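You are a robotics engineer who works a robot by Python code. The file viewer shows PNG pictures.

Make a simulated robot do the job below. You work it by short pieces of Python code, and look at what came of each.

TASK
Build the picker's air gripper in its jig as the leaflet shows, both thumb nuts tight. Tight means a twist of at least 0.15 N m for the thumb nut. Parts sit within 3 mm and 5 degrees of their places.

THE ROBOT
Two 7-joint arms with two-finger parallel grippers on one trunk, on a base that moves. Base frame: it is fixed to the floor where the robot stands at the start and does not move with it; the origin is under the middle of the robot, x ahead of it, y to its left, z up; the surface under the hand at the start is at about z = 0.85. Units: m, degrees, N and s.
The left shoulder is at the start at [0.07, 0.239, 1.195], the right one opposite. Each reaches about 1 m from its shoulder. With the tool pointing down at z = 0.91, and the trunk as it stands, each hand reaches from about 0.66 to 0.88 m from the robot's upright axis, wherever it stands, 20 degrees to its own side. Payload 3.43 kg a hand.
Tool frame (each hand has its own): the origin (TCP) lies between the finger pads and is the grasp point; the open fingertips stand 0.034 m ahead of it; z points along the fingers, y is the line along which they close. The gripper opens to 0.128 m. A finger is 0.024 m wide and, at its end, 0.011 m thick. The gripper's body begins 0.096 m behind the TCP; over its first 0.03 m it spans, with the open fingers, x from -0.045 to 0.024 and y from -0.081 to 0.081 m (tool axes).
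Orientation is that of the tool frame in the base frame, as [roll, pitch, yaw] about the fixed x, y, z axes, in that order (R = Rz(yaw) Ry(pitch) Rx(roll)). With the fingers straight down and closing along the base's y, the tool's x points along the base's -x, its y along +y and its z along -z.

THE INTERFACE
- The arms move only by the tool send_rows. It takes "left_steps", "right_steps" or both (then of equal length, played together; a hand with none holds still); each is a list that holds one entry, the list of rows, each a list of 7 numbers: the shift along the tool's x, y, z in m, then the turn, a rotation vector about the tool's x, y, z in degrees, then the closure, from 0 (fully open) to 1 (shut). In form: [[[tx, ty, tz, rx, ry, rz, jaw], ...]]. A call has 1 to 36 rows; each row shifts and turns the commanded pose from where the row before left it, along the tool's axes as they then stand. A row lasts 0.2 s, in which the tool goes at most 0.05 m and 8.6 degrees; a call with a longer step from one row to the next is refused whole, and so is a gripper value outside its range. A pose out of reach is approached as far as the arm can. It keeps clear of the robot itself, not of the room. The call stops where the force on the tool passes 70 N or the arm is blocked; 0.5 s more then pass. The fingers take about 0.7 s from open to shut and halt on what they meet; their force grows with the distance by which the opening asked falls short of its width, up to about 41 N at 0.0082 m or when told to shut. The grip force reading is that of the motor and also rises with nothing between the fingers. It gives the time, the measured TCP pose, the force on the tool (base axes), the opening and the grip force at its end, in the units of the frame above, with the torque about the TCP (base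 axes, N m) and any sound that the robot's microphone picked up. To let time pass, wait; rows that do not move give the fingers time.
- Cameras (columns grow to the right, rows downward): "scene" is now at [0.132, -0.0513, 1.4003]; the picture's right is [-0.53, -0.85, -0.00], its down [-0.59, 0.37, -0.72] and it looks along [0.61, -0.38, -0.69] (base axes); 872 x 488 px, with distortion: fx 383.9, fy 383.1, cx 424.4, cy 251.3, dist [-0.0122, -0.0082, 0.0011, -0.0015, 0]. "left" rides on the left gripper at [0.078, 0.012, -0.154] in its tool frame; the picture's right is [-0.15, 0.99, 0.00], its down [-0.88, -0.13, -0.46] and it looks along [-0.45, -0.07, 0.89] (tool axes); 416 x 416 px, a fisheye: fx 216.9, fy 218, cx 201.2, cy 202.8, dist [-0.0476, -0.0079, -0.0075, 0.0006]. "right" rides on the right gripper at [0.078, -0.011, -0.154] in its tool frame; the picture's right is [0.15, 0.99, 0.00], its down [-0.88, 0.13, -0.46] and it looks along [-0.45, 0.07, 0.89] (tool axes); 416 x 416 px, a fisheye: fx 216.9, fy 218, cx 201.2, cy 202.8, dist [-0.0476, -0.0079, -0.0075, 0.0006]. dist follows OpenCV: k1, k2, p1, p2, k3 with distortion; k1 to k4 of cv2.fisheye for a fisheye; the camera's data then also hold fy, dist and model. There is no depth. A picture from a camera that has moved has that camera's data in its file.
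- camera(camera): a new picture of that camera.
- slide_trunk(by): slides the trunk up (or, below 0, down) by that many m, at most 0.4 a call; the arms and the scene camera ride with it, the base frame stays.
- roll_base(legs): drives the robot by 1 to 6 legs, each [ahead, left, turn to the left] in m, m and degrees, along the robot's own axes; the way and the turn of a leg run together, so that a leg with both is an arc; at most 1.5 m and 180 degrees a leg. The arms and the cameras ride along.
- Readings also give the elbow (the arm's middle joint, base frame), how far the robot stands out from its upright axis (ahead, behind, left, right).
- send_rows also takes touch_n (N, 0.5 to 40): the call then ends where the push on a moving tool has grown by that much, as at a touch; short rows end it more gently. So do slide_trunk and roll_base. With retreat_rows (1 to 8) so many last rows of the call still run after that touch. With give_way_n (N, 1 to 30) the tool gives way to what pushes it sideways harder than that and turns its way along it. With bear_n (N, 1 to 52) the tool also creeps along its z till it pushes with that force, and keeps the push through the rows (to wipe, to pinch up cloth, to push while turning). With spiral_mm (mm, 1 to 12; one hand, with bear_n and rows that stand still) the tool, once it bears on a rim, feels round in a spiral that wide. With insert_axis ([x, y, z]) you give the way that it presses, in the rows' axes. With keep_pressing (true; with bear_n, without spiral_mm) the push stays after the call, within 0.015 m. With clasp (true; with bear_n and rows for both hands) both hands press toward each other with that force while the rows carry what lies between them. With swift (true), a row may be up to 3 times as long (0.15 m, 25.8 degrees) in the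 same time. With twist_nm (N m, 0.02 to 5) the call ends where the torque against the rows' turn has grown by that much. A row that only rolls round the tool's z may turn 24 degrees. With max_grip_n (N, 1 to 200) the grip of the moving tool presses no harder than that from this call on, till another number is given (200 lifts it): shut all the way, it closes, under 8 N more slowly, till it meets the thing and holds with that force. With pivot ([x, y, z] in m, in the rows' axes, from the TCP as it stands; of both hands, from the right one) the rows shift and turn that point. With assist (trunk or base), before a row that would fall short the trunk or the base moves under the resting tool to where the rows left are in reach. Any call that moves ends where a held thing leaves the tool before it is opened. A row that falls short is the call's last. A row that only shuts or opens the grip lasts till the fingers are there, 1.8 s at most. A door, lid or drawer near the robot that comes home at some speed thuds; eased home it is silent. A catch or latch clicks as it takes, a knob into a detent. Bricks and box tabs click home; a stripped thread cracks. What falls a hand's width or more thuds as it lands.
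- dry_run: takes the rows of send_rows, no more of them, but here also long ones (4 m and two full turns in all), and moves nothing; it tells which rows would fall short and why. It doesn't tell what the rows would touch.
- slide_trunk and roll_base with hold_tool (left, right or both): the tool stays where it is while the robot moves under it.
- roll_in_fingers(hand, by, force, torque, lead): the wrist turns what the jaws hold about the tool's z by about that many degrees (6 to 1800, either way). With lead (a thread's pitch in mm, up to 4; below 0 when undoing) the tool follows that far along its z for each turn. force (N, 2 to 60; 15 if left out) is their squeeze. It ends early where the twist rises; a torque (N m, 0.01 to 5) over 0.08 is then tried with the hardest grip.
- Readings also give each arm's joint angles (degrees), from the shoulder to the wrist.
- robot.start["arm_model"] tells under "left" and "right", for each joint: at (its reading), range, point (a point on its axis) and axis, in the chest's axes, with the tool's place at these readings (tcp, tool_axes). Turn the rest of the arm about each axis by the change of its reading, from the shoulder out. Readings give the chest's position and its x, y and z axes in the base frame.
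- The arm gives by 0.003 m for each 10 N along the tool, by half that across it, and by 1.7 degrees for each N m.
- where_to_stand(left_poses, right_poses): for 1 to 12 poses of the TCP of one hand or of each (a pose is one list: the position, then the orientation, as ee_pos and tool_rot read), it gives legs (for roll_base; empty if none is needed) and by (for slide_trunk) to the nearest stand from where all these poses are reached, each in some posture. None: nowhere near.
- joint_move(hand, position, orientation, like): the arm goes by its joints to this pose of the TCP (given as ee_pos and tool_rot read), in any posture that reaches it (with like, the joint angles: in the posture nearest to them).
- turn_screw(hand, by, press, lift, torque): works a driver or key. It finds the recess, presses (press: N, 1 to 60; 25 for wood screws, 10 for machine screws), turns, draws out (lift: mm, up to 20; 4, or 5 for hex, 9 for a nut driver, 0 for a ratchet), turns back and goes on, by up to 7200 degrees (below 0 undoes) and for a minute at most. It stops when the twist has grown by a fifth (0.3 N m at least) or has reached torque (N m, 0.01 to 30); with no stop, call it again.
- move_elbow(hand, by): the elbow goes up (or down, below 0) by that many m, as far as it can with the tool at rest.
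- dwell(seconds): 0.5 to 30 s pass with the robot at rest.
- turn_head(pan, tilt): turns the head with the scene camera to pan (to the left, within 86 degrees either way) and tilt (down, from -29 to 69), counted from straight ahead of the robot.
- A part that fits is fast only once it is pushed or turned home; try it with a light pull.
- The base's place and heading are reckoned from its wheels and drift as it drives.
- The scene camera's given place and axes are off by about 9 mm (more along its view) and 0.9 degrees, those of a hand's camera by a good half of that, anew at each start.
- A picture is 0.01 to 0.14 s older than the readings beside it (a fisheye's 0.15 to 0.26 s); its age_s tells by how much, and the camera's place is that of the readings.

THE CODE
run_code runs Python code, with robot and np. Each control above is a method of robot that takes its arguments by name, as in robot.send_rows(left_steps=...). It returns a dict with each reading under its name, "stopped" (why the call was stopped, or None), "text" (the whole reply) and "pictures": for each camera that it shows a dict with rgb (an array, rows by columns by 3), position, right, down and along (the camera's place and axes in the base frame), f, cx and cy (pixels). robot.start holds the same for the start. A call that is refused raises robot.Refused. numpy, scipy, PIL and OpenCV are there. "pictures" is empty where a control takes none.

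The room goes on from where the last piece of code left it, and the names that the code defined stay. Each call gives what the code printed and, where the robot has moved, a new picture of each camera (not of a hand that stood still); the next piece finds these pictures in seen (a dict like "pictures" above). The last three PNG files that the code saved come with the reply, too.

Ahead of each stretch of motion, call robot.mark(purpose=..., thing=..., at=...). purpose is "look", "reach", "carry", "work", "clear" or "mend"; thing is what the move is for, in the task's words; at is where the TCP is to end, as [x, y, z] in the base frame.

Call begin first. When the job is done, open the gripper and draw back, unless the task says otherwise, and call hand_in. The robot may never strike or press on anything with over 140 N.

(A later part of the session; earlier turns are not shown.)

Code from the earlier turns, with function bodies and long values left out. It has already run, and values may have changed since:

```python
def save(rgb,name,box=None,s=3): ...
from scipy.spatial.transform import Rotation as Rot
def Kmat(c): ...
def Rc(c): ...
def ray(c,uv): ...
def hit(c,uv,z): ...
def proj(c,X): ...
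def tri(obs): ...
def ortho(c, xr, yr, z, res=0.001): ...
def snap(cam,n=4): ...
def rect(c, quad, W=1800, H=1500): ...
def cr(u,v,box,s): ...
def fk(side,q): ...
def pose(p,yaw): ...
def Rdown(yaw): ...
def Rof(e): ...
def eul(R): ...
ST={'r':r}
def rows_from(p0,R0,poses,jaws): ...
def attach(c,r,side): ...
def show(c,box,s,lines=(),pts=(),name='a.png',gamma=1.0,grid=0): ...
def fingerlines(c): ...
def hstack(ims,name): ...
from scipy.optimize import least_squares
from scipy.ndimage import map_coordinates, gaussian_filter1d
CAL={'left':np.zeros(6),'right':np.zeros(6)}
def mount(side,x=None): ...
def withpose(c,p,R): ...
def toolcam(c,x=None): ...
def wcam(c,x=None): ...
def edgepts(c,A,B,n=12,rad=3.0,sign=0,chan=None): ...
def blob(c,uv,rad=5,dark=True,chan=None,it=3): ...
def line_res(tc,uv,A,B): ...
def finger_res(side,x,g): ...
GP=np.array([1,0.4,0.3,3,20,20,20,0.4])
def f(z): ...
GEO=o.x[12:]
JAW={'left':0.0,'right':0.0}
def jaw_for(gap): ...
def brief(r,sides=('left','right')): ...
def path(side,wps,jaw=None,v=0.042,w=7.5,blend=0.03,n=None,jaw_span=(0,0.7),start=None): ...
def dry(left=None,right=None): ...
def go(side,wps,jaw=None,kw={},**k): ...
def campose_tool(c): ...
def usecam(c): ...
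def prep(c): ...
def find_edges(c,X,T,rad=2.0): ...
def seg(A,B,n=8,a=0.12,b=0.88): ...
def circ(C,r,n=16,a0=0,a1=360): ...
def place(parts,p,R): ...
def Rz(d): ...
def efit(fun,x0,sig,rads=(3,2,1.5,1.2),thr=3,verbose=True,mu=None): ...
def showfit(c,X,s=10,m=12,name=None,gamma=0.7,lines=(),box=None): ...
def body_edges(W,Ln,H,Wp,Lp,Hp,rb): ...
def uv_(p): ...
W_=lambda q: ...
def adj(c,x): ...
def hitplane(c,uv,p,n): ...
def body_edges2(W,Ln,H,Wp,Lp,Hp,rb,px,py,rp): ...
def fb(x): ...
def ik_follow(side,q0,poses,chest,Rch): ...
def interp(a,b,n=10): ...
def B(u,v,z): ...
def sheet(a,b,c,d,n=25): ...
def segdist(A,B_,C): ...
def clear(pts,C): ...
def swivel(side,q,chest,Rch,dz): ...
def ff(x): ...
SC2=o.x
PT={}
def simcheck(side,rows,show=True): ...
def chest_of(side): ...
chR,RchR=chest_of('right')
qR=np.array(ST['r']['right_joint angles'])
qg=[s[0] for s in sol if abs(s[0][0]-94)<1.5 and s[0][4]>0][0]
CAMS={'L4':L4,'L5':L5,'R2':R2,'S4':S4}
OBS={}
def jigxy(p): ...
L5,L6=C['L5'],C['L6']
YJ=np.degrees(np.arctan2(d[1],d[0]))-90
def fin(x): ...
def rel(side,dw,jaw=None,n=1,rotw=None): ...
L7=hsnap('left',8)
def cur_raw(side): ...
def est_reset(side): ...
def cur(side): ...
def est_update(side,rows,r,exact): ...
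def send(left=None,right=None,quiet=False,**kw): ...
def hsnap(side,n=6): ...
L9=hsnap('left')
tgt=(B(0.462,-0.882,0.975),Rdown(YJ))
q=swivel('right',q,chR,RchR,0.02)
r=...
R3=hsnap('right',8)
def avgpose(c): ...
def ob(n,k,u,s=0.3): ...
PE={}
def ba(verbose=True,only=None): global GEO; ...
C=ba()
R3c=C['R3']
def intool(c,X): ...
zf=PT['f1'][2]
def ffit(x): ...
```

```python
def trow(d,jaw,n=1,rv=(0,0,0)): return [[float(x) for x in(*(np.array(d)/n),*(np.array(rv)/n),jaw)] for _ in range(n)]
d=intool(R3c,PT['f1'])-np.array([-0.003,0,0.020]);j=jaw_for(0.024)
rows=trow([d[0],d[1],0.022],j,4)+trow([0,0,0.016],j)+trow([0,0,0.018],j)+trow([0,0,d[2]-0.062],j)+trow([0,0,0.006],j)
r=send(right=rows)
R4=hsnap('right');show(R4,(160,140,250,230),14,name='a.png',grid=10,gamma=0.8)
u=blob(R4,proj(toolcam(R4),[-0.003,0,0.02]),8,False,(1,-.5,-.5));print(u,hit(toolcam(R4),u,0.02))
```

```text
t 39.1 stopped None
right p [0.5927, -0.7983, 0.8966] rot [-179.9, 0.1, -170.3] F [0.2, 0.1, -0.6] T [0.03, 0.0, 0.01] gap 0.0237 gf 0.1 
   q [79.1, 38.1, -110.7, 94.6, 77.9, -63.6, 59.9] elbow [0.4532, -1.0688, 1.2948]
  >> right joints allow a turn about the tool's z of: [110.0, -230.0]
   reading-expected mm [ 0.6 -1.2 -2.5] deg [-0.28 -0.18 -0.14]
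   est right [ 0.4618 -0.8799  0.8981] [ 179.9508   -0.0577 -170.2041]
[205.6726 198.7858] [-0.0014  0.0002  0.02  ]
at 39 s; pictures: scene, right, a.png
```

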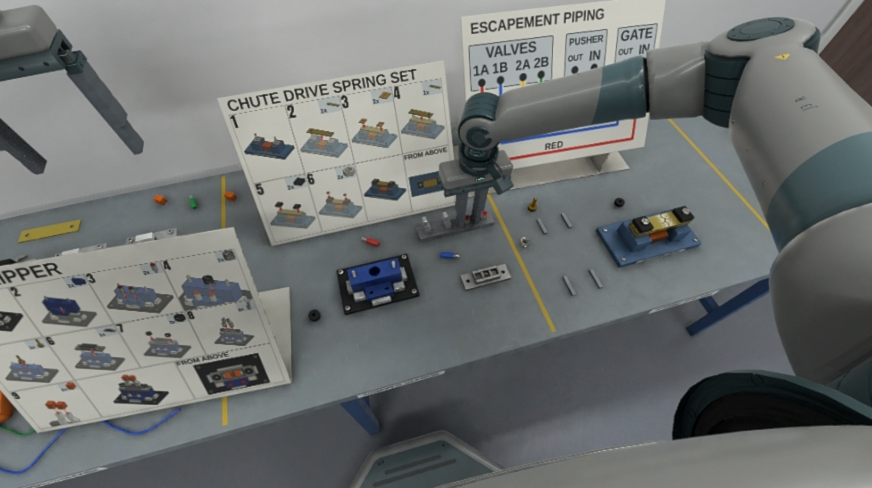

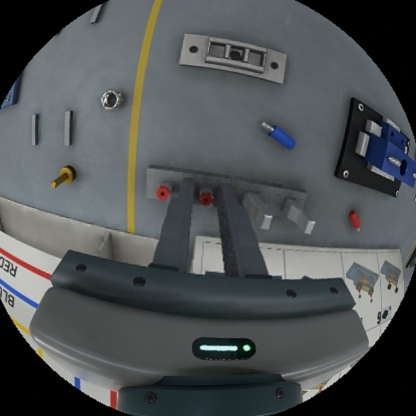

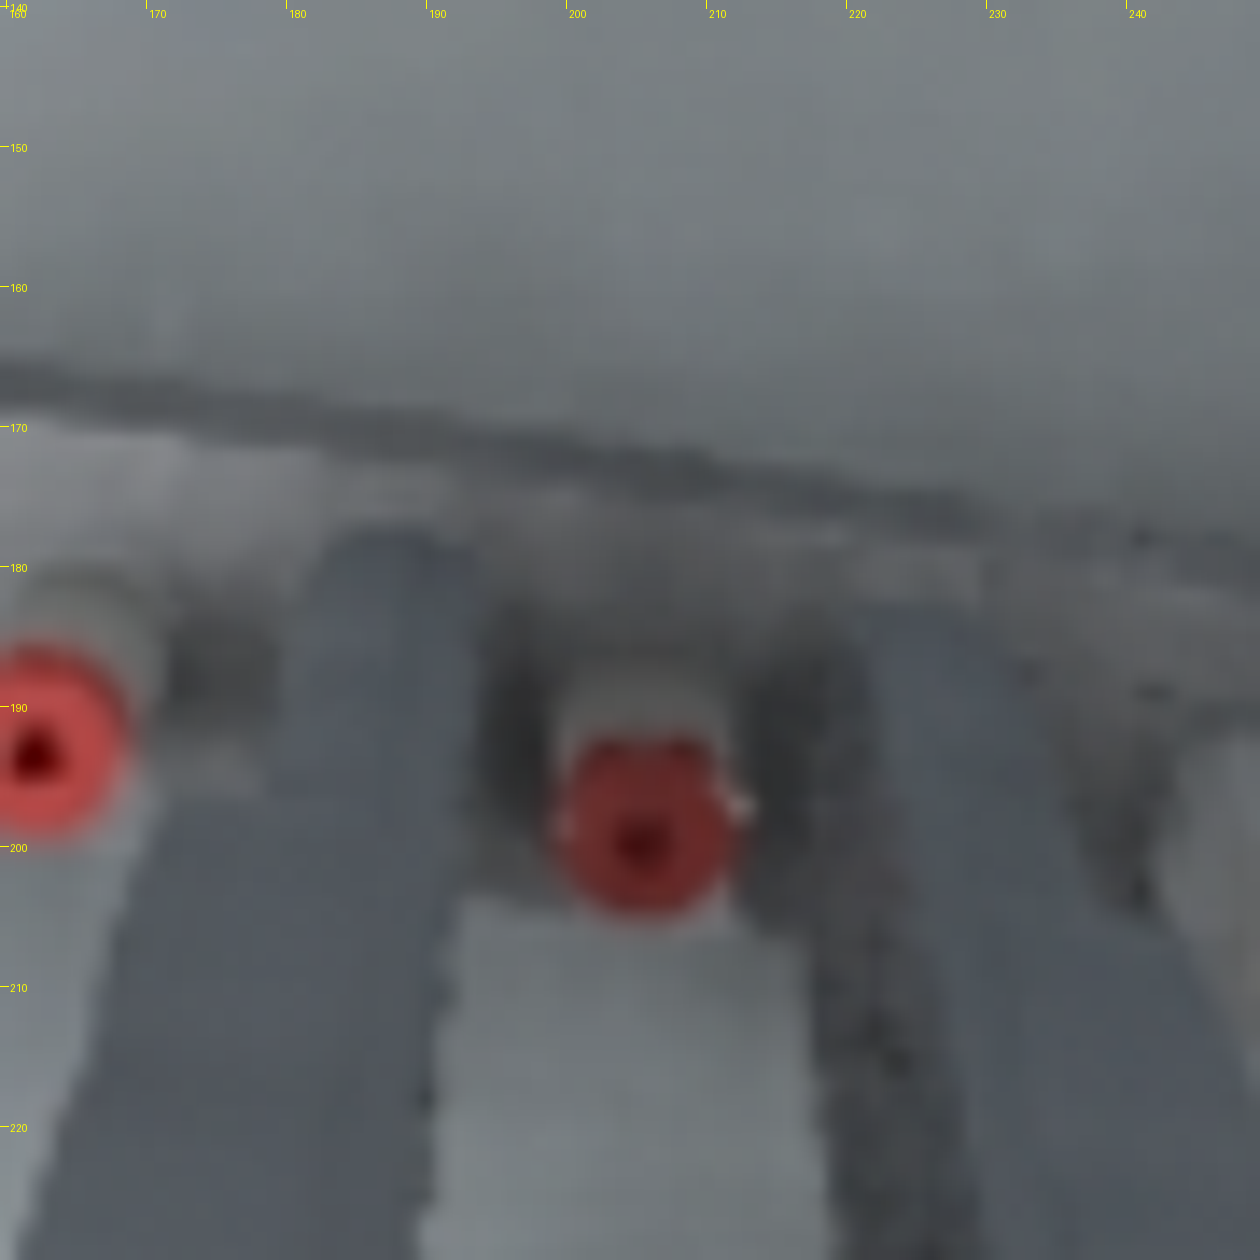

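```python
CAMS['R4']=R4
ob('f1','R4',(205.4,199.8));ob('f2','R4',(162.2,193.6))
for n in('chL','chR'):
    u=blob(R4,proj(R4,PT[n]),6.5);print(u,proj(R4,PT[n]));ob(n,'R4',u)
for n in('sFR','sBR'):
    u=blob(R4,proj(R4,PT[n]),5.5,False);print(u,proj(R4,PT[n]));ob(n,'R4',u,0.5)
C=ba(only=('f1','f2','chL','chR'));R4c=C['R4'];ft=intool(R4c,PT['f1']);print('f1 top in tool',ft)
r=send(right=trow([0,0,0],1.0))
R5=hsnap('right')
robot.mark(purpose='carry',thing='first air fitting',at=[float(x) for x in PT['portL']+[0,0,0.038]])
p,R=cur('right')
hov=PT['portL']+[0,0,0.018+0.016]-Rdown(YJ)@ft
r=go('right',[(p+[0,0,0.07],R),(hov+[0,0,0.038],Rdown(YJ)),(hov,Rdown(YJ))],blend=0.025,v=0.035)
R6=hsnap('right',8)
hstack([show(R5,(170,160,240,230),12,name=None,grid=10,gamma=0.7),show(R6,(170,160,240,230),12,name=None,grid=10,gamma=0.7)],'a.png')
show(R6,(110,120,290,260),9,name='b.png',grid=10,gamma=0.7)
```

```text
[273.8585  65.0481] [275.1188  64.0244]
[193.2113  48.981 ] [192.8987  47.174 ]
[359.9441 106.6646] [362.5195 106.7463]
[345.1129 172.4604] [347.2955 173.851 ]
L [-0.6795 -3.0961 -0.1105  0.3458 -0.5127 -0.0227] R [ 3.8528 -3.9568  0.0181  0.4101  0.1823 -0.0919]
sd [0.4961 0.2879 0.9809 0.0828 0.1359 0.0978 0.5049 0.3583 0.9842 0.0933 0.1314 0.1072]
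L6 [-0.35 -0.83  0.81 -0.05 -0.    0.02]
L7 [ 0.38  0.71 -2.05  0.02  0.02  0.1 ]
R3 [ 0.37 -0.17 -2.46 -0.04 -0.06  0.03]
R4 [-0.41 -0.27  1.81  0.05  0.05 -0.03]
chL [ 0.3281 -0.8375  0.854 ] [0.7 0.6 1.6] res {'S4': 0.2, 'L4': 0.2, 'R2': 0.1, 'L5': 0.4, 'L6': 0.1, 'R3': 0.0, 'R4': 0.0}
chR [ 0.3294 -0.9132  0.8541] [0.8 0.7 2. ] res {'S4': 0.3, 'L4': 0.2, 'R2': 0.2, 'R3': 0.2, 'R4': 0.2}
f1 [ 0.4649 -0.8796  0.8771] [0.8 0.5 1.6] res {'S4': 0.1, 'L4': 0.1, 'L5': 0.1, 'L6': 0.3, 'L7': 0.1, 'R3': 0.1, 'R4': 0.2}
f2 [ 0.4654 -0.9194  0.877 ] [0.9 0.6 1.7] res {'S4': 0.2, 'L4': 0.2, 'R2': 0.2, 'L5': 0.1, 'L6': 0.1, 'L7': 0.2, 'R3': 0.0, 'R4': 0.1}
f1 top in tool [-0.0036  0.0004  0.0228]
t 39.7 stopped None
right p [0.5927, -0.7978, 0.8965] rot [-179.9, 0.0, -170.3] F [-0.3, -0.1, -0.9] T [-0.03, 0.04, 0.02] gap 0.0109 gf 41.8 
   q [79.9, 37.9, -111.8, 94.7, 78.5, -63.0, 60.1] elbow [0.4563, -1.0665, 1.2948]
  >> right joints allow a turn about the tool's z of: [110.0, -230.0]
   reading-expected mm [ 0.4 -0.1 -1.3] deg [-0.14 -0.02 -0.07]
   est right [ 0.462  -0.88    0.8976] [ 179.9966   -0.0516 -170.2283]
t 43.6 stopped None
right p [0.4328, -0.5865, 0.9361] rot [179.9, -0.1, -169.9] F [0.5, 0.9, -0.7] T [-0.05, -0.01, -0.01] gap 0.0109 gf 41.5 
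   q [79.1, 15.2, -109.5, 109.2, 71.8, -72.7, 97.1] elbow [0.4909, -0.8989, 1.2833]
  >> right joints allow a turn about the tool's z of: [80.0, -270.0]
   reading-expected mm [-0.1 -0.2  1. ] deg [0.07 0.12 0.31]
   est right [ 0.3372 -0.646   0.9353] [ 179.9818   -0.0311 -170.0439]
at 44 s; pictures: scene, right, a.png, b.png
```

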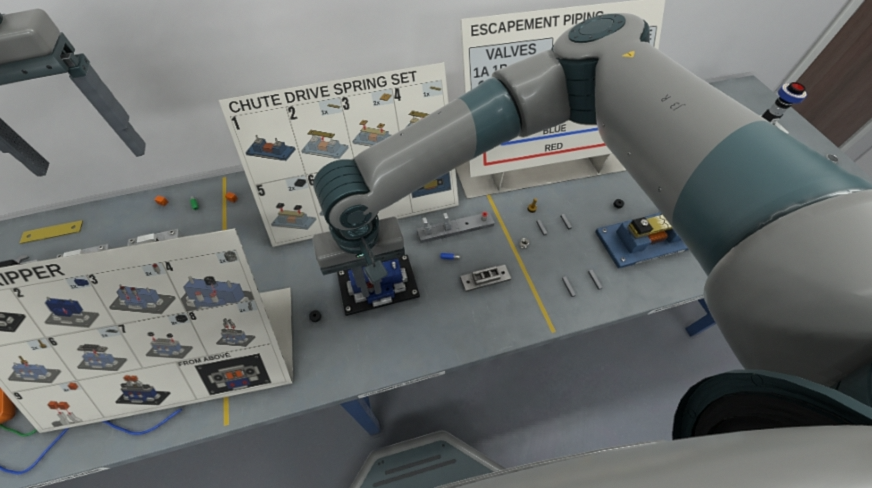

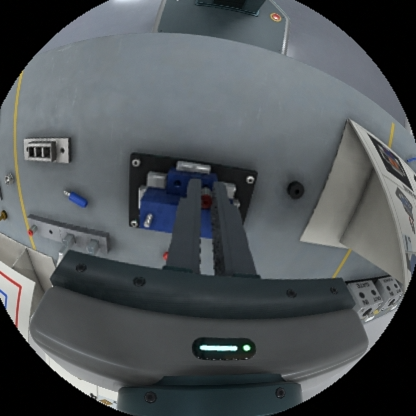

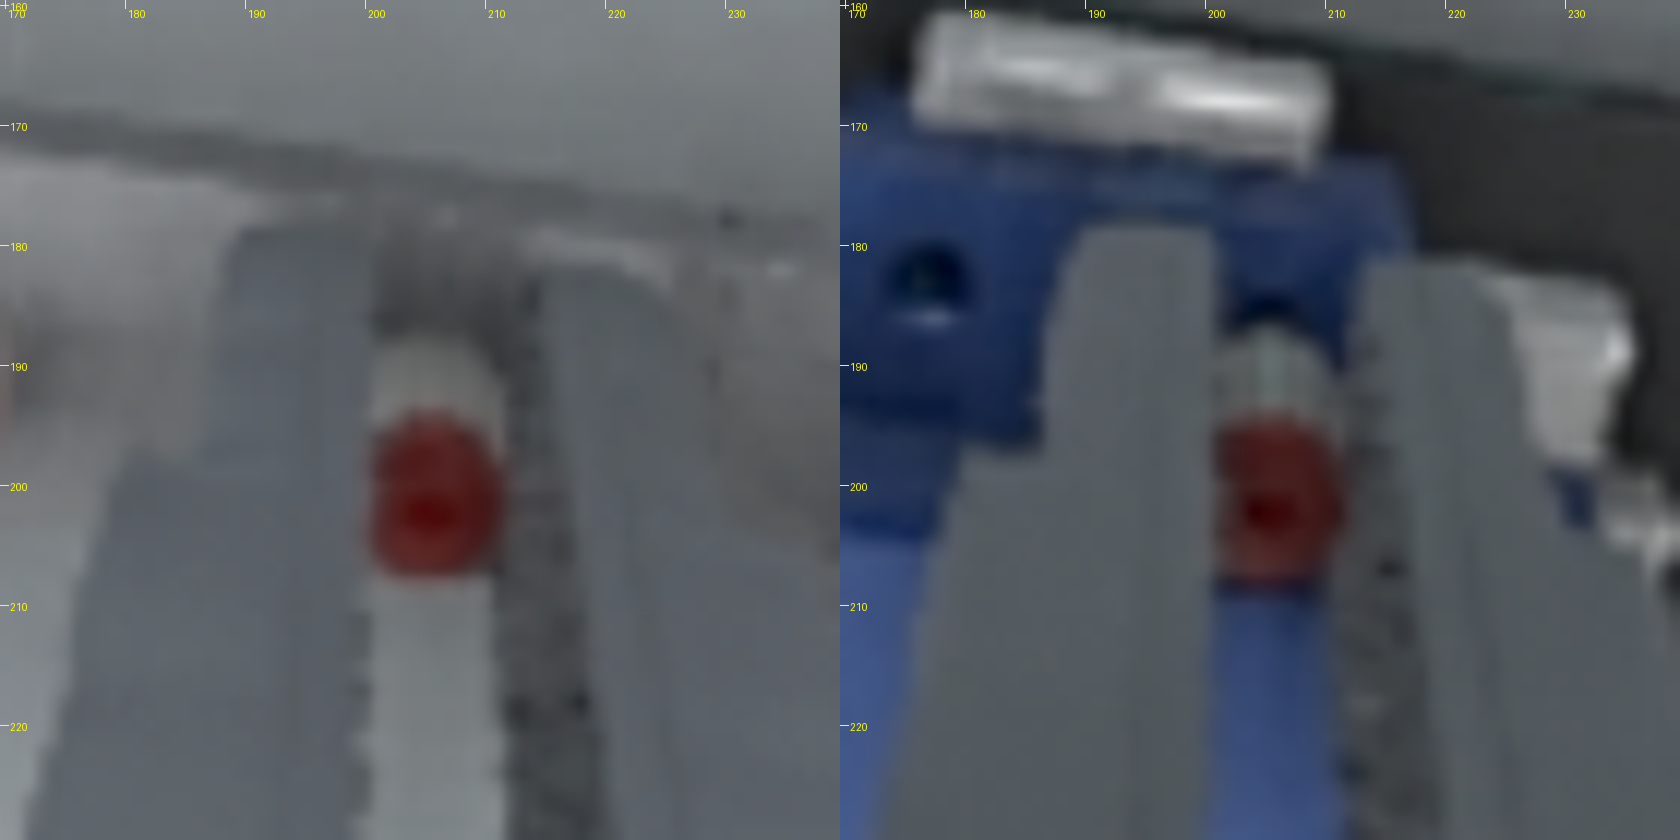

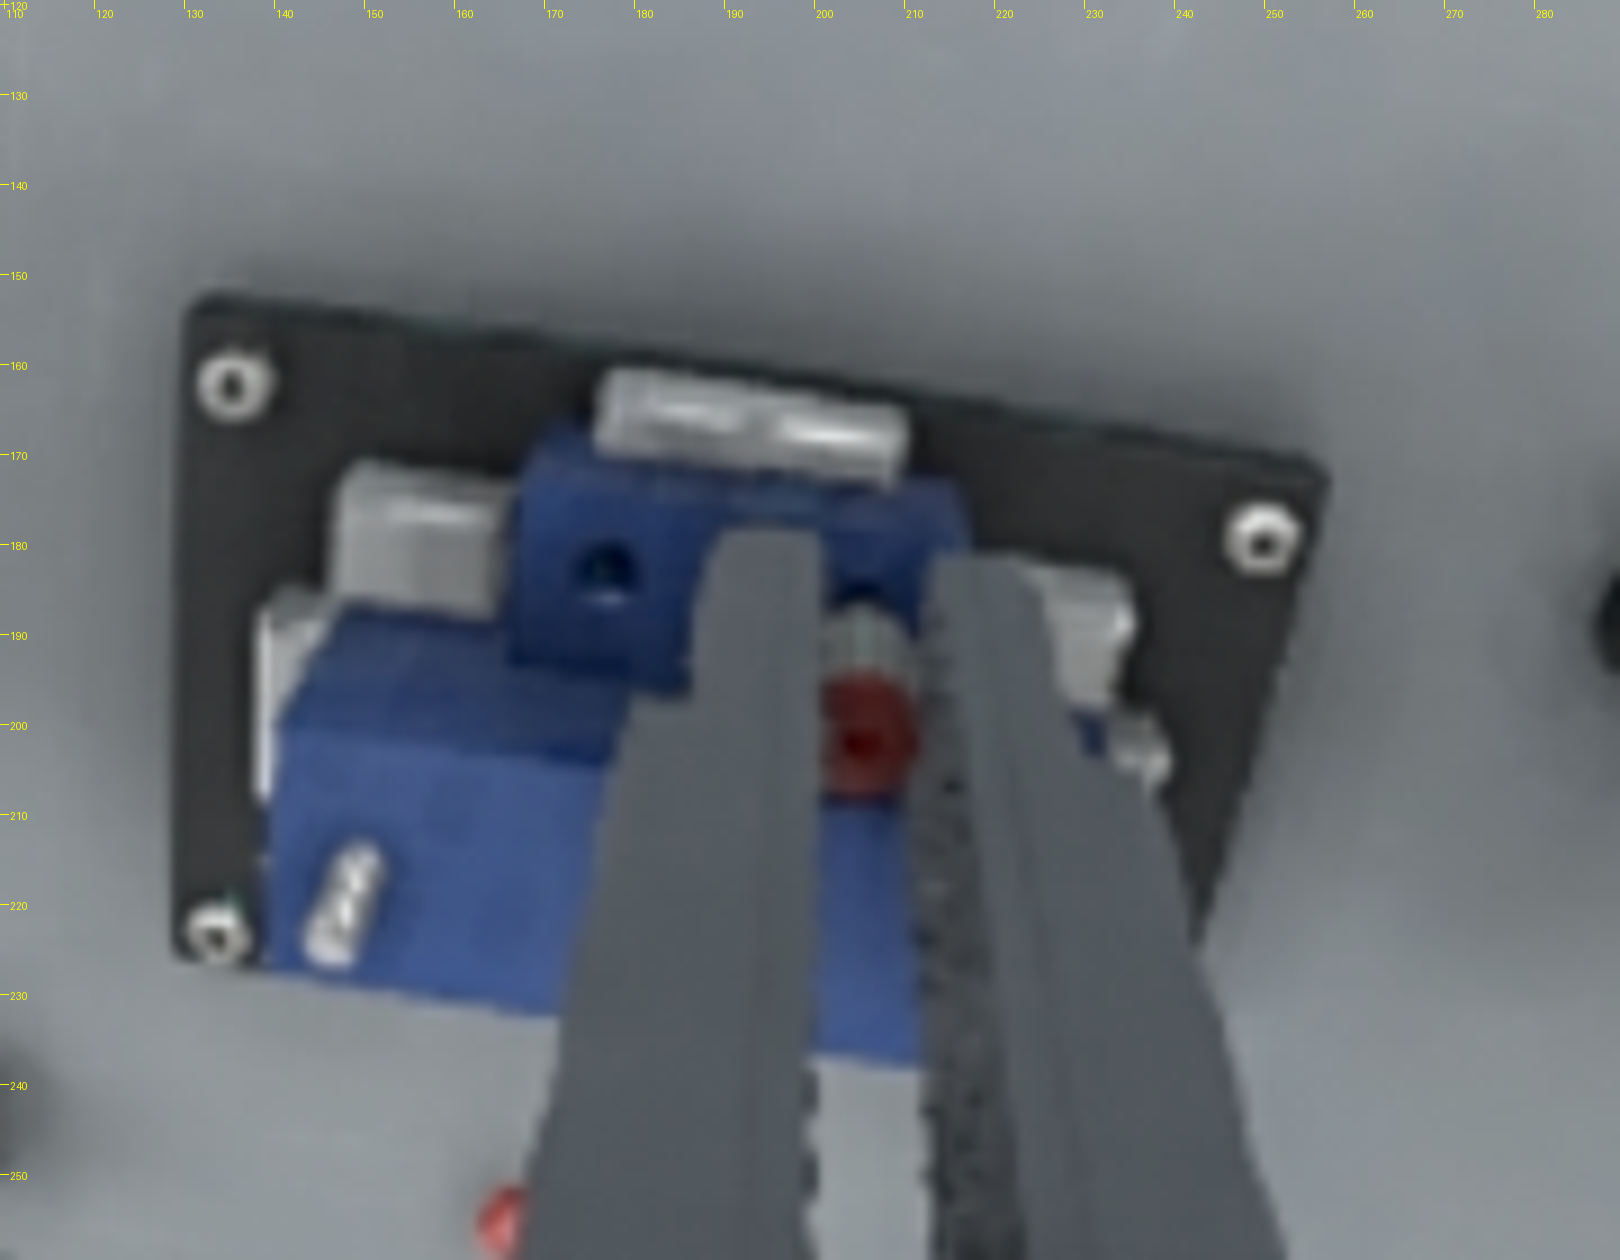

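```python
for n,rad,dk,ch_ in(('chL',6.5,True,None),('chR',6.5,True,None),('sFR',5.5,False,None),('sBR',5.5,False,None),('f2',9,False,(1,-.5,-.5))):
    u=OBS[n]['R4'][0];print(n,blob(R4,u,rad,dk,ch_),blob(R5,u,rad,dk,ch_))
print([ (c['age_s']) for c in (R3,R4,R5,R6)])
hstack([show(R4,(150,160,240,230),10,name=None,grid=10,gamma=0.6),show(R5,(150,160,240,230),10,name=None,grid=10,gamma=0.6)],'a.png')
R6b=hsnap('right',8);print(blob(R6,(135.3,162.3),6,False),blob(R6b,(135.3,162.3),6,False))
```

```text
chL [273.8585  65.0481] [275.3507  64.8643]
chR [193.2113  48.981 ] [193.1421  48.3607]
sFR [359.952 106.664] [362.1471 107.5149]
sBR [345.1138 172.4633] [346.861  174.2341]
f2 [162.1453 192.736 ] [161.5042 194.9557]
[0.224, 0.252, 0.25, 0.25]
[135.4557 162.1138] [135.4561 162.1127]
at 44 s; pictures: a.png
```

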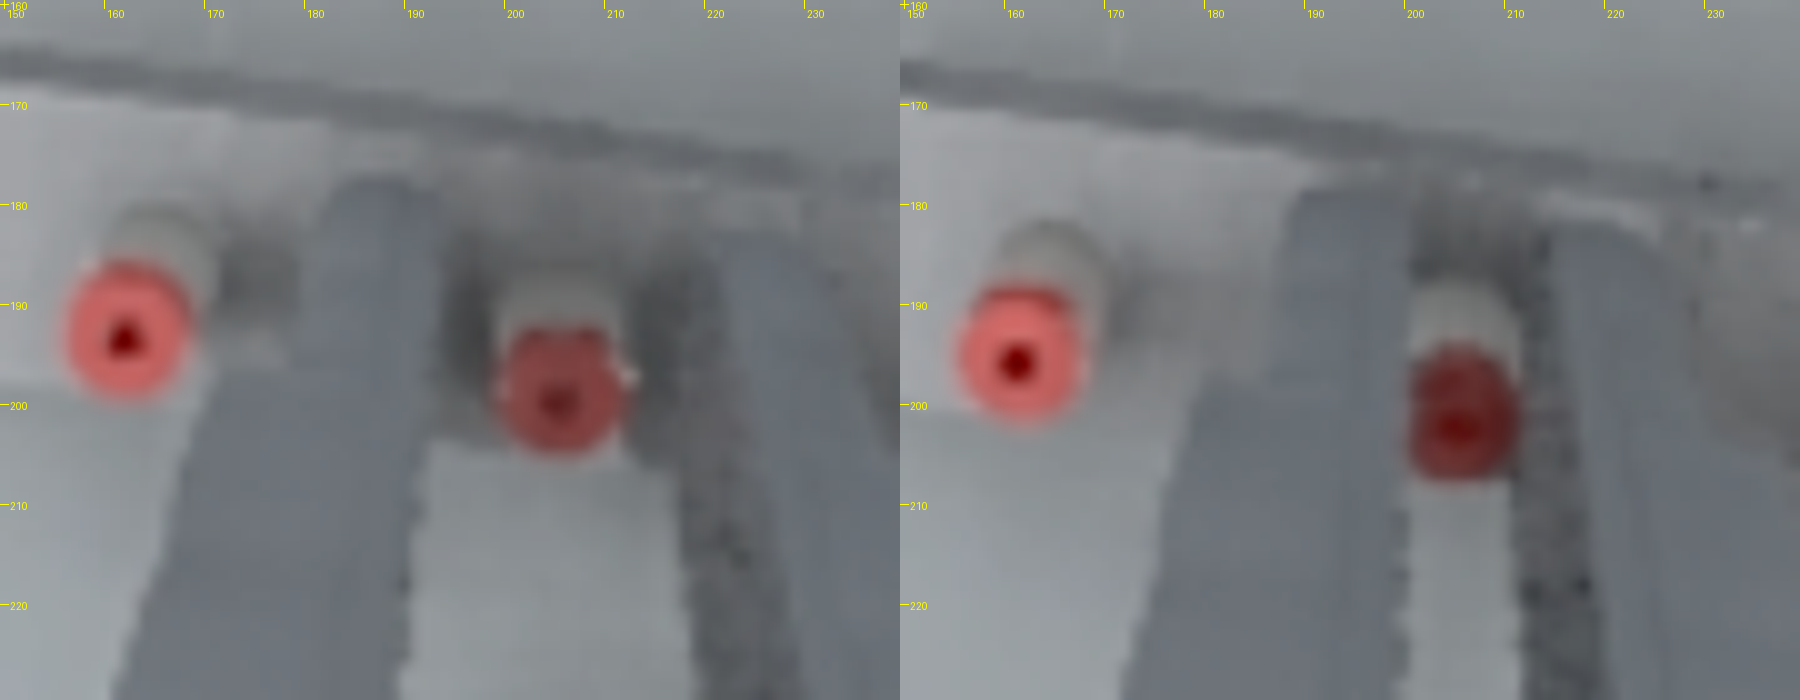

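```python
def still(side,n=2): return [[0,0,0,0,0,0,JAW[side]]]*n
def tail(rows,n=2): return rows+[[0,0,0,0,0,0,rows[-1][6]]]*n
def go(side,wps,jaw=None,kw={},pause=2,pre=[],**k):
    rows=pre+tail(path(side,wps,jaw,**k),pause)
    t=dry(**{side:rows})
    if 'every row is in reach' not in t: print('DRY:',t);raise RuntimeError('not in reach')
    return send(**{side:rows},**kw)
r=robot.dwell(seconds=0.5);ST['r']=r;est_update('right',[],r,True)
R7=hsnap('right',8)
print(blob(R6,(135.3,162.3),6,False),blob(R7,(135.3,162.3),6,False))
show(R7,(110,140,270,250),11,name='b.png',grid=10,gamma=0.7)
```

```text
reading-expected mm [ 0.  -0.3  0.8] deg [0.05 0.09 0.23]
[135.4557 162.1138] [135.4838 160.2159]
at 44 s; pictures: scene, b.png
```

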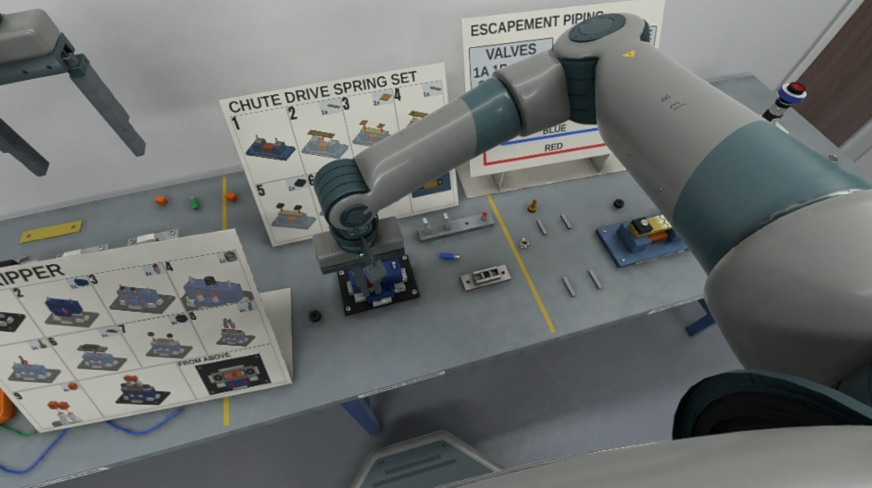

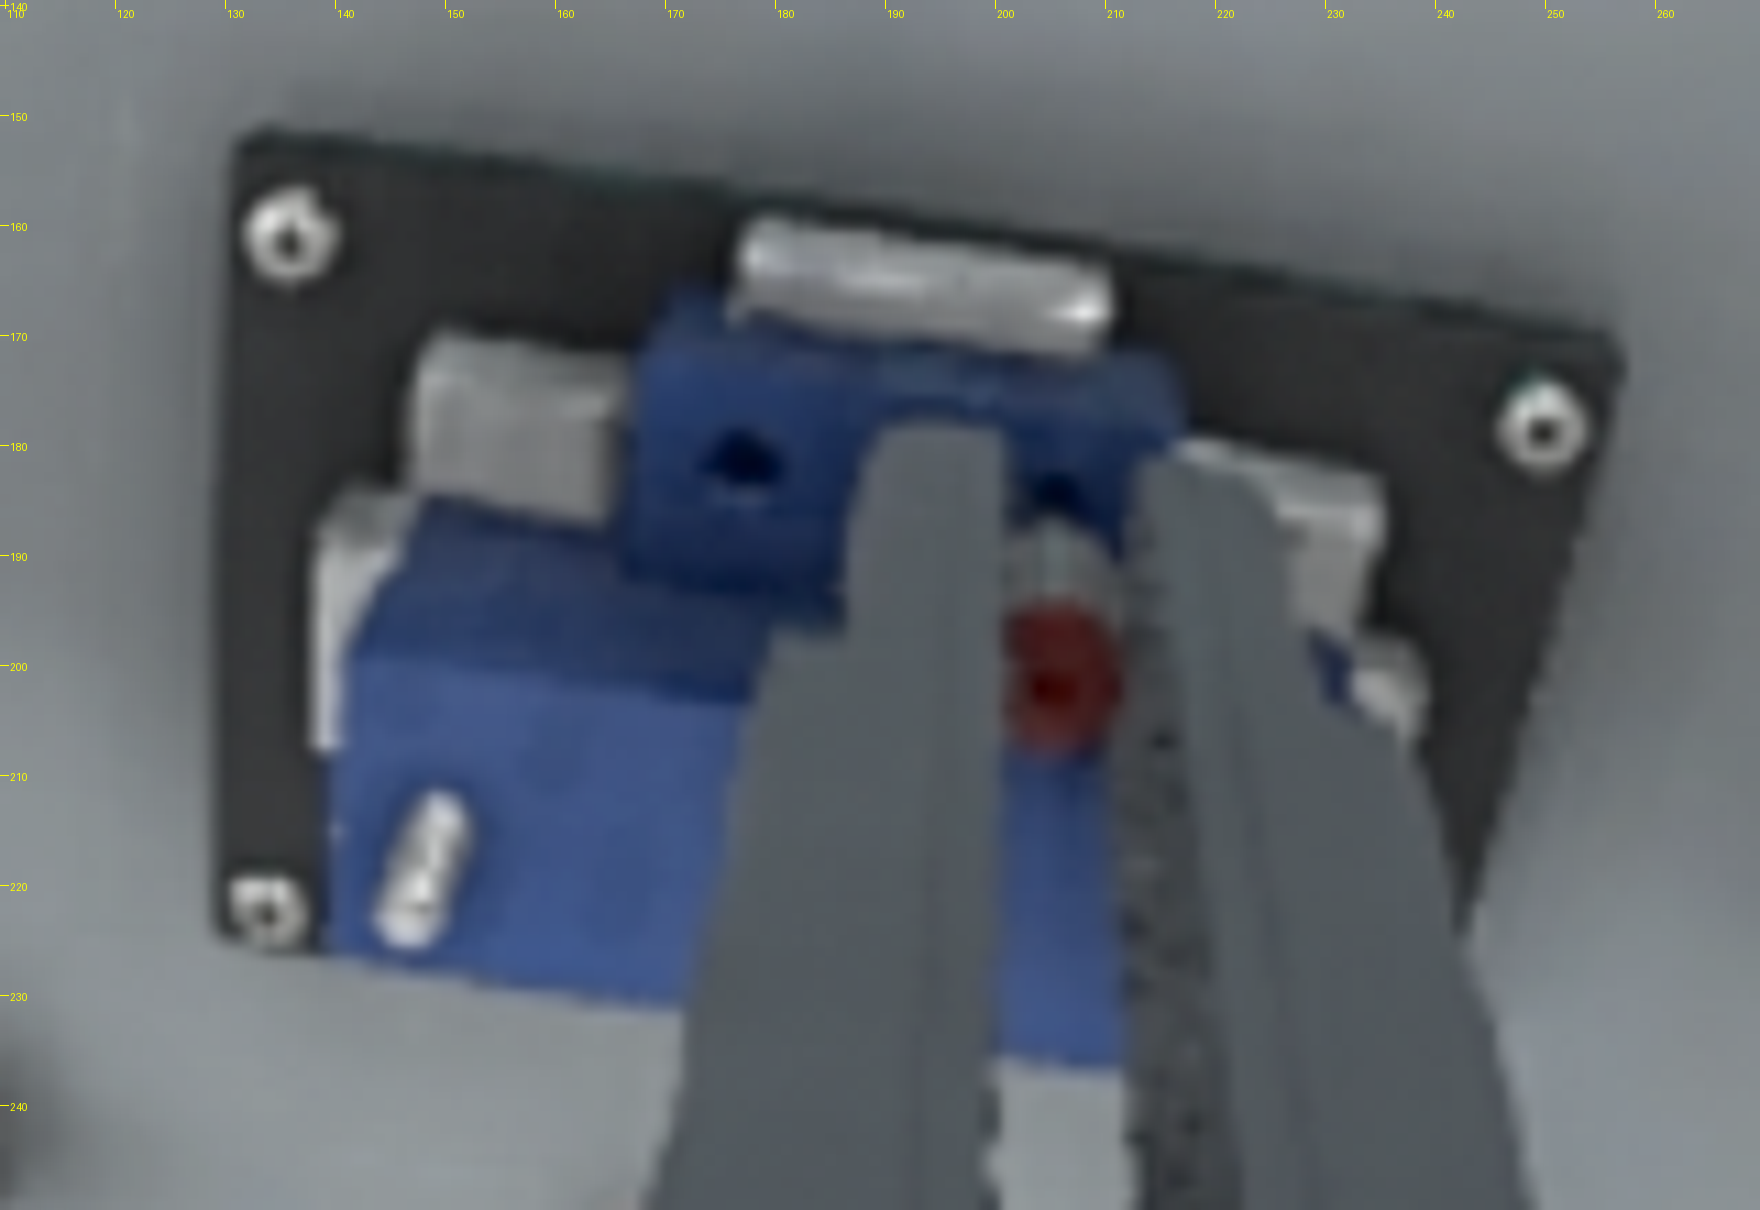

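```python
STALE={'L5','L6','L7','R3','R4','R6','L9'}
def ba(verbose=True,only=None,last=3):
    global GEO
    names=[n for n in OBS if len(OBS[n])>1];ks=[k for k in CAMS if any(k in OBS[n] for n in names)]
    def cam1(j,k,z):
        c=CAMS[k];e=z[20+6*j:26+6*j]
        if k[0]=='S': return adj(c,SC2+e)
        c=dict(c);c['tp']=c['tp']+e[:3]*1e-3;c['tR']=Rot.from_rotvec(np.radians(e[3:])).as_matrix()@c['tR'];return wcam(c,z[:6] if k[0]=='L' else z[6:12])
    def cams(z): return {k:cam1(j,k,z) for j,k in enumerate(ks)}
    z0=np.r_[CAL['left'],CAL['right'],GEO,np.concatenate([PE.get(k,np.zeros(6)) for k in ks])];n0=len(z0)
    C=cams(z0);X0=np.array([tri([(C[k],u) for k,(u,s) in OBS[n].items()])[0] for n in names])
    per={k:[(i,*OBS[n][k]) for i,n in enumerate(names) if k in OBS[n]] for k in ks}
    per={k:(np.array([a for a,_,_ in v]),np.array([a for _,a,_ in v]),np.array([a for _,_,a in v])) for k,v in per.items() if v}
    sg=np.concatenate([[5,5,5,.5,.5,.5] if k[0]=='S' else [1.5,1.5,3,.25,.25,.2] if k in STALE else [.7,.7,.7,.1,.1,.1] for k in ks])
    def f(z):
        C=cams(z);X=X0+z[n0:].reshape(-1,3)*1e-3
        out=[((proj(C[k],X[i])-u)/s[:,None]).ravel() for k,(i,u,s) in per.items()]
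        return np.r_[np.concatenate(out),finger_res('left',z[:6],z[12:20]),finger_res('right',z[6:12],z[12:20]),z[:3]/3,z[3:6]/0.3,z[6:9]/3,z[9:12]/0.3,z[12:20]/GP,z[20:n0]/sg]
    zz=np.r_[z0,np.zeros(X0.size)];m=len(f(zz));Sp=np.zeros((m,len(zz)),bool);row=0
    for k,(i,u,s) in per.items():
        j=ks.index(k)
        for ii in i:
            Sp[row:row+2,20+6*j:26+6*j]=1;Sp[row:row+2,n0+3*ii:n0+3*ii+3]=1;Sp[row:row+2,:12]=1;row+=2
    Sp[row:m-len(sg),:20]=1;Sp[m-len(sg):,20:n0]=np.eye(len(sg),dtype=bool)
    from scipy.optimize._numdiff import approx_derivative,group_columns
    from scipy.sparse import csc_matrix
    Ss=csc_matrix(Sp.astype(int));gr=group_columns(Ss)
    o=least_squares(f,zz,jac=lambda z:approx_derivative(f,z,method='2-point',abs_step=1e-4,sparsity=(Ss,gr)).toarray(),loss='soft_l1',max_nfev=25);z=o.x
    CAL['left'],CAL['right'],GEO=z[:6],z[6:12],z[12:20]
    for j,k in enumerate(ks):PE[k]=z[20+6*j:26+6*j]
    C=cams(z);X=X0+z[n0:].reshape(-1,3)*1e-3;sd=np.sqrt(np.diag(np.linalg.inv(o.jac.T@o.jac)))
    for n,x in zip(names,X):PT[n]=x
    if verbose:
        print('L',z[:6],'R',z[6:12]);print('sd',np.round(sd[:12],2))
        for k in list(ks)[-last:]:print(k,np.round(PE[k],2))
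        for i,n in enumerate(names):
            if only is None or n in only: print(n,uv_(X[i]),np.round(sd[n0+3*i:n0+3*i+3],1),'res',{k:round(float(np.linalg.norm(proj(C[k],X[i])-u)),1) for k,(u,s) in OBS[n].items()})
    return C
CAMS['R5']=R5;CAMS['R7']=R7
ob('f1','R5',(205.4,202.3),0.4);ob('f2','R5',(161.2,195.8));ob('chL','R5',(275.35,64.86));ob('chR','R5',(193.14,48.36));ob('sFR','R5',(362.15,107.5),.5);ob('sBR','R5',(346.86,174.2),.5)
ob('sFR','R7',(135.9,161.0));ob('sFL','R7',(249.7,178.3));ob('sBR','R7',(133.9,222.3));ob('portR','R7',(177,181.7),0.4)
u=blob(R7,proj(R7,PT['f2']),5,False,(1,-.5,-.5));print(u,proj(R7,PT['f2']));ob('f2','R7',u+[-0.2,0.3],0.6)
u=blob(R7,proj(R7,PT['chL']),3.5);print(u,proj(R7,PT['chL']));ob('chL','R7',u,0.5)
C=ba(only=('f1','portR','portL','sFL','sFR','sBR','bore'))
ft=intool(C['R5'],PT['f1']);print('fitting top in tool',ft,'now',hit(toolcam(R7),(205.2,202.1),ft[2]))
pl=intool(C['R7'],PT['portL']);print('port in tool',pl,intool(C['R7'],PT['portR']),proj(C['R7'],PT['portL']))
```

```text
[ 29.8247 231.9354] [ 30.467  232.3131]
[ 62.2165 149.2855] [ 62.1128 149.6858]
L [-0.5064 -2.9699  0.0165  0.3777 -0.5984  0.0032] R [ 3.9536 -4.1518  0.1562  0.3823  0.1287 -0.1521]
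sd [0.49 0.28 0.98 0.08 0.13 0.1  0.5  0.33 0.98 0.08 0.13 0.1 ]
R4 [-0.13 -0.26  3.08  0.11  0.05 -0.09]
R5 [-0.66 -0.19 -0.39  0.02  0.01 -0.01]
R7 [ 0.17 -0.01  0.32 -0.02  0.    0.08]
sFL [ 0.3303 -0.5954  0.8617] [0.7 0.8 2. ] res {'S4': 0.2, 'L4': 0.0, 'L5': 0.0, 'L6': 0.0, 'L7': 0.1, 'R7': 0.1}
sFR [ 0.332  -0.7269  0.8602] [0.7 0.5 1.4] res {'S4': 0.4, 'L4': 0.3, 'R2': 0.1, 'L5': 0.1, 'L6': 0.1, 'L7': 0.2, 'R3': 0.1, 'R4': 0.2, 'R5': 0.2, 'R7': 0.3}
sBR [ 0.4139 -0.7259  0.8606] [0.8 0.5 1.4] res {'S4': 0.1, 'L4': 0.2, 'R2': 0.2, 'L5': 0.1, 'L7': 0.3, 'R3': 0.1, 'R4': 0.6, 'R5': 0.6, 'R7': 0.2}
f1 [ 0.4652 -0.8796  0.8784] [0.9 0.5 1.4] res {'S4': 0.2, 'L4': 0.1, 'L5': 0.1, 'L6': 0.3, 'L7': 0.2, 'R3': 0.2, 'R4': 0.2, 'R5': 0.3}
portR [ 0.3416 -0.6754  0.8794] [0.8 0.6 1.6] res {'R3': 0.0, 'L7': 0.1, 'R7': 0.1}
portL [ 0.3412 -0.6454  0.8789] [0.8 0.7 1.8] res {'R3': 0.1, 'L7': 0.0}
bore [ 0.3724 -0.6599  0.9004] [0.9 0.6 1.6] res {'R3': 0.5, 'L7': 0.1}
fitting top in tool [-0.004   0.0004  0.0188] now [-0.0041  0.0002  0.0188]
port in tool [-0.0039  0.0006  0.0569] [-0.0037 -0.0294  0.0563] [205.2314 185.48  ]
at 44 s; pictures: none, as the robot has not moved
```

```python
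robot.mark(purpose='work',thing='first air fitting',at=[float(x) for x in cur('right')[0]-[0,0,0.02]])
z0=cur('right')[0][2]
r=send(right=trow([0.0002,0.0004,0.004],1.0)+trow([0,0,0.018],1.0,6),touch_n=6)
print('sunk',z0-cur('right')[0][2])
```

```text
t 45.9 stopped stopped in row 6 (right hand): the force on the tool changed by as much as was asked; the commanded pose now lies on the row's line, as far along as the tool got
right p [0.4331, -0.5843, 0.9239] rot [179.9, 0.0, -169.9] F [1.2, 0.0, 0.8] T [0.0, -0.06, 0.02] gap 0.0109 gf 40.6 
   q [77.8, 15.0, -110.0, 108.1, 70.6, -72.2, 96.7] elbow [0.4905, -0.8993, 1.2734]
  >> right joints allow a turn about the tool's z of: [80.0, -270.0]
  >> stopped in row 6 (right hand): the force on the tool changed by as much as was asked; the commanded pose now lies on the row's line, as far along as the tool got
   est right [ 0.3378 -0.645   0.9234] [ 179.9444   -0.0738 -169.868 ]
sunk 0.012088044362606132
at 46 s; pictures: scene, right
```

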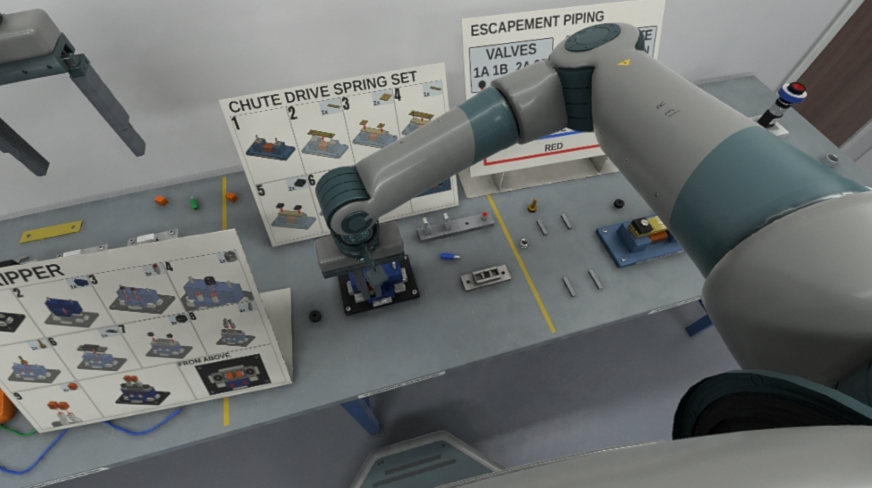

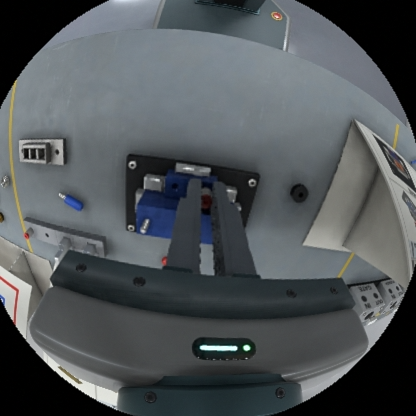

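```python
def screw(c,u0):
    # centre of the bright head, from its outline
    u=blob(c,u0,6,False);img=np.asarray(c['rgb'],float).mean(2)
    for _ in range(3):
        a=np.radians(np.arange(0,360,15));s=np.arange(1.5,7,0.1)
        pr=map_coordinates(img,[u[1]+np.outer(np.sin(a),s),u[0]+np.outer(np.cos(a),s)],order=3)
        g=gaussian_filter1d(np.minimum(pr,np.percentile(pr,75)),3,order=1,axis=1);rr_=s[g.argmin(1)]
        A=np.c_[np.ones(len(a)),np.cos(a),np.sin(a),np.cos(2*a),np.sin(2*a)]
        o=least_squares(lambda x:A@x-rr_,[np.median(rr_),0,0,0,0],loss='cauchy',f_scale=0.2);u=u+o.x[1:3]
    return u
for k,c in(('R7',R7),('L7',L7),('L5',L5)):
    for n in('sFL','sFR','sBR','sBL'):
        if k in OBS[n]:print(k,n,OBS[n][k][0],np.round(screw(c,OBS[n][k][0]),2))
def locate(c,obs,srot=0.12,spos=3.0):
    """obs: list of (X,uv,sigma); returns the picture with the tool pose that fits"""
    def mk(e):
        d=dict(c);d['tp']=c['tp']+e[:3]*1e-3;d['tR']=Rot.from_rotvec(np.radians(e[3:])).as_matrix()@c['tR'];return wcam(d)
    X=np.array([o[0] for o in obs]);U=np.array([o[1] for o in obs]);S=np.array([o[2] for o in obs])[:,None]
    o=least_squares(lambda e:np.r_[((proj(mk(e),X)-U)/S).ravel(),e[:3]/spos,e[3:]/srot],np.zeros(6),loss='soft_l1')
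    print('   locate: shift',np.round(o.x[:3]@Rz(YJ),1),'rot',np.round(o.x[3:]@Rz(YJ),2),'res',np.round((o.fun[:-6].reshape(-1,2)*S),1).tolist())
    return mk(o.x)
def loc_screws(c,names=('sFL','sFR','sBR'),extra=()):
    c=wcam(c);return locate(c,[(PT[n],screw(c,proj(c,PT[n])),0.25) for n in names]+list(extra))
def inJ(X): return (np.array(X)-PT['bore'])@Rz(YJ)*1000
R8=hsnap('right',8)
for c in(R7,R8):
    c=loc_screws(c);ftn=hit(toolcam(c),blob(c,(205.2,202.1),3,True,(1,0,0)),ft[2]);print(ftn)
    print('tip vs port mm',(c['tp']+c['tR']@(ftn+[0,0,0.027])-PT['portL'])@Rz(YJ)*1000)
show(R8,(150,150,250,230),14,name='b.png',grid=10,gamma=0.7)
```

```text
R7 sFL [249.7 178.3] [249.81 178.18]
R7 sFR [135.9 161. ] [135.8  160.93]
R7 sBR [133.9 222.3] [133.92 222.06]
L7 sFL [265.  132.3] [264.96 132.28]
L7 sFR [134.5 150.7] [134.6  150.75]
L7 sBR [152.9 219.6] [152.81 219.4 ]
L5 sFL [244.1  71.8] [244.02  71.89]
L5 sFR [141.4  87.2] [141.43  87.34]
L5 sBR [152.6 145.8] [152.34 145.67]
L5 sBL [251.6 132.2] [251.45 132.15]
   locate: shift [ 0.3 -0.   0.5] rot [-0.01  0.    0.08] res [[-0.0, -0.1], [-0.1, 0.0], [0.2, 0.1]]
[-0.004  -0.0006  0.0188]
tip vs port mm [ 0.3147 -1.1738 11.2258]
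   locate: shift [-0.2 -0.6 -0.6] rot [0.   0.   0.02] res [[-0.0, 0.0], [-0.1, -0.1], [0.2, 0.1]]
[-0.0037 -0.0009  0.0188]
tip vs port mm [ 0.0533 -0.9936 -1.9105]
at 46 s; pictures: b.png
```

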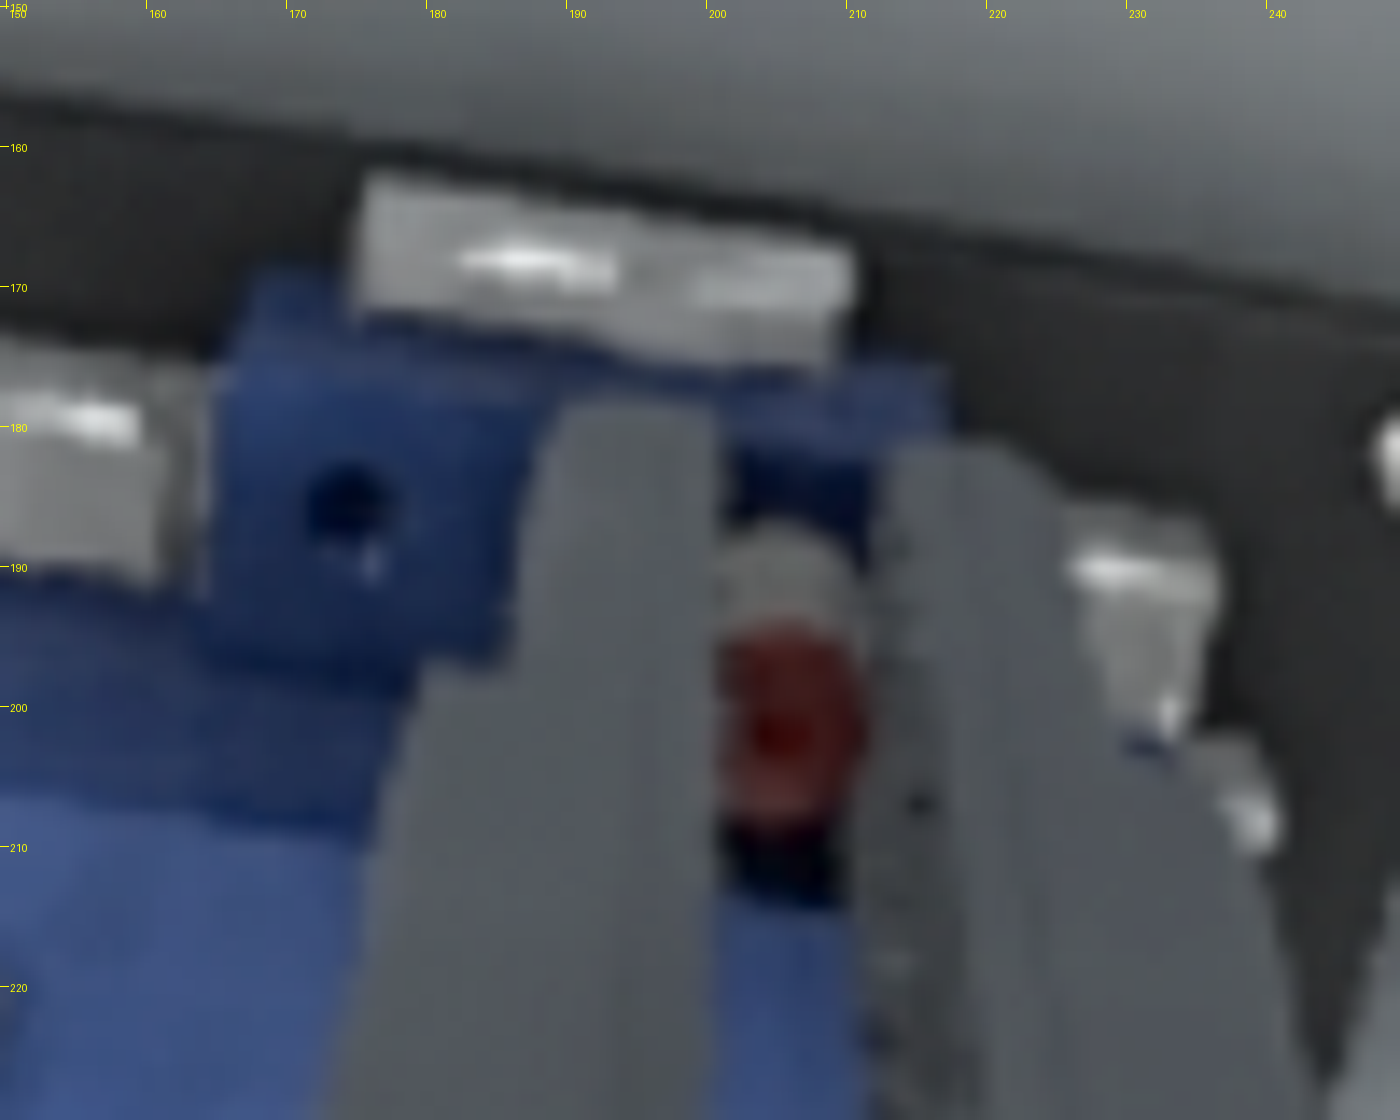

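```python
z0=cur('right')[0][2]
r=send(right=still('right',2),bear_n=20,spiral_mm=2)
print('sunk',z0-cur('right')[0][2])
R9=hsnap('right',8);c=loc_screws(R9)
print('cap vs port mm',(c['tp']+c['tR']@np.array([-0.004,0,ft[2]])-PT['portL'])@Rz(YJ)*1000)
show(R9,(150,150,250,230),14,name='b.png',grid=10,gamma=0.7)
```

```text
t 48.6 stopped stopped in row 2 (right hand): it sank and bears again, or is held from two sides; the commanded pose is now the measured one
right p [0.4332, -0.586, 0.9156] rot [-179.9, -0.1, -170.1] F [-0.3, -1.0, 3.0] T [-0.01, 0.04, 0.01] gap 0.0109 gf 41.2 
   q [77.0, 14.9, -110.0, 107.3, 70.0, -72.3, 96.7] elbow [0.4902, -0.8981, 1.2659]
  >> right joints allow a turn about the tool's z of: [100.0, -270.0]
  >> the right tool went since the first touch: [0.0003, -0.0003, -0.0073]
  >> heard: snap
  >> stopped in row 2 (right hand): it sank and bears again, or is held from two sides; the commanded pose is now the measured one
   est right [ 0.3376 -0.646   0.9155] [-179.8875   -0.1363 -170.0747]
sunk 0.007883727945579677
   locate: shift [-0.  -0.1 -0. ] rot [-0.02 -0.03  0.03] res [[-0.1, -0.1], [0.1, -0.2], [0.0, 0.5]]
cap vs port mm [ 0.3571 -0.6602 17.788 ]
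at 49 s; pictures: scene, right, b.png
```

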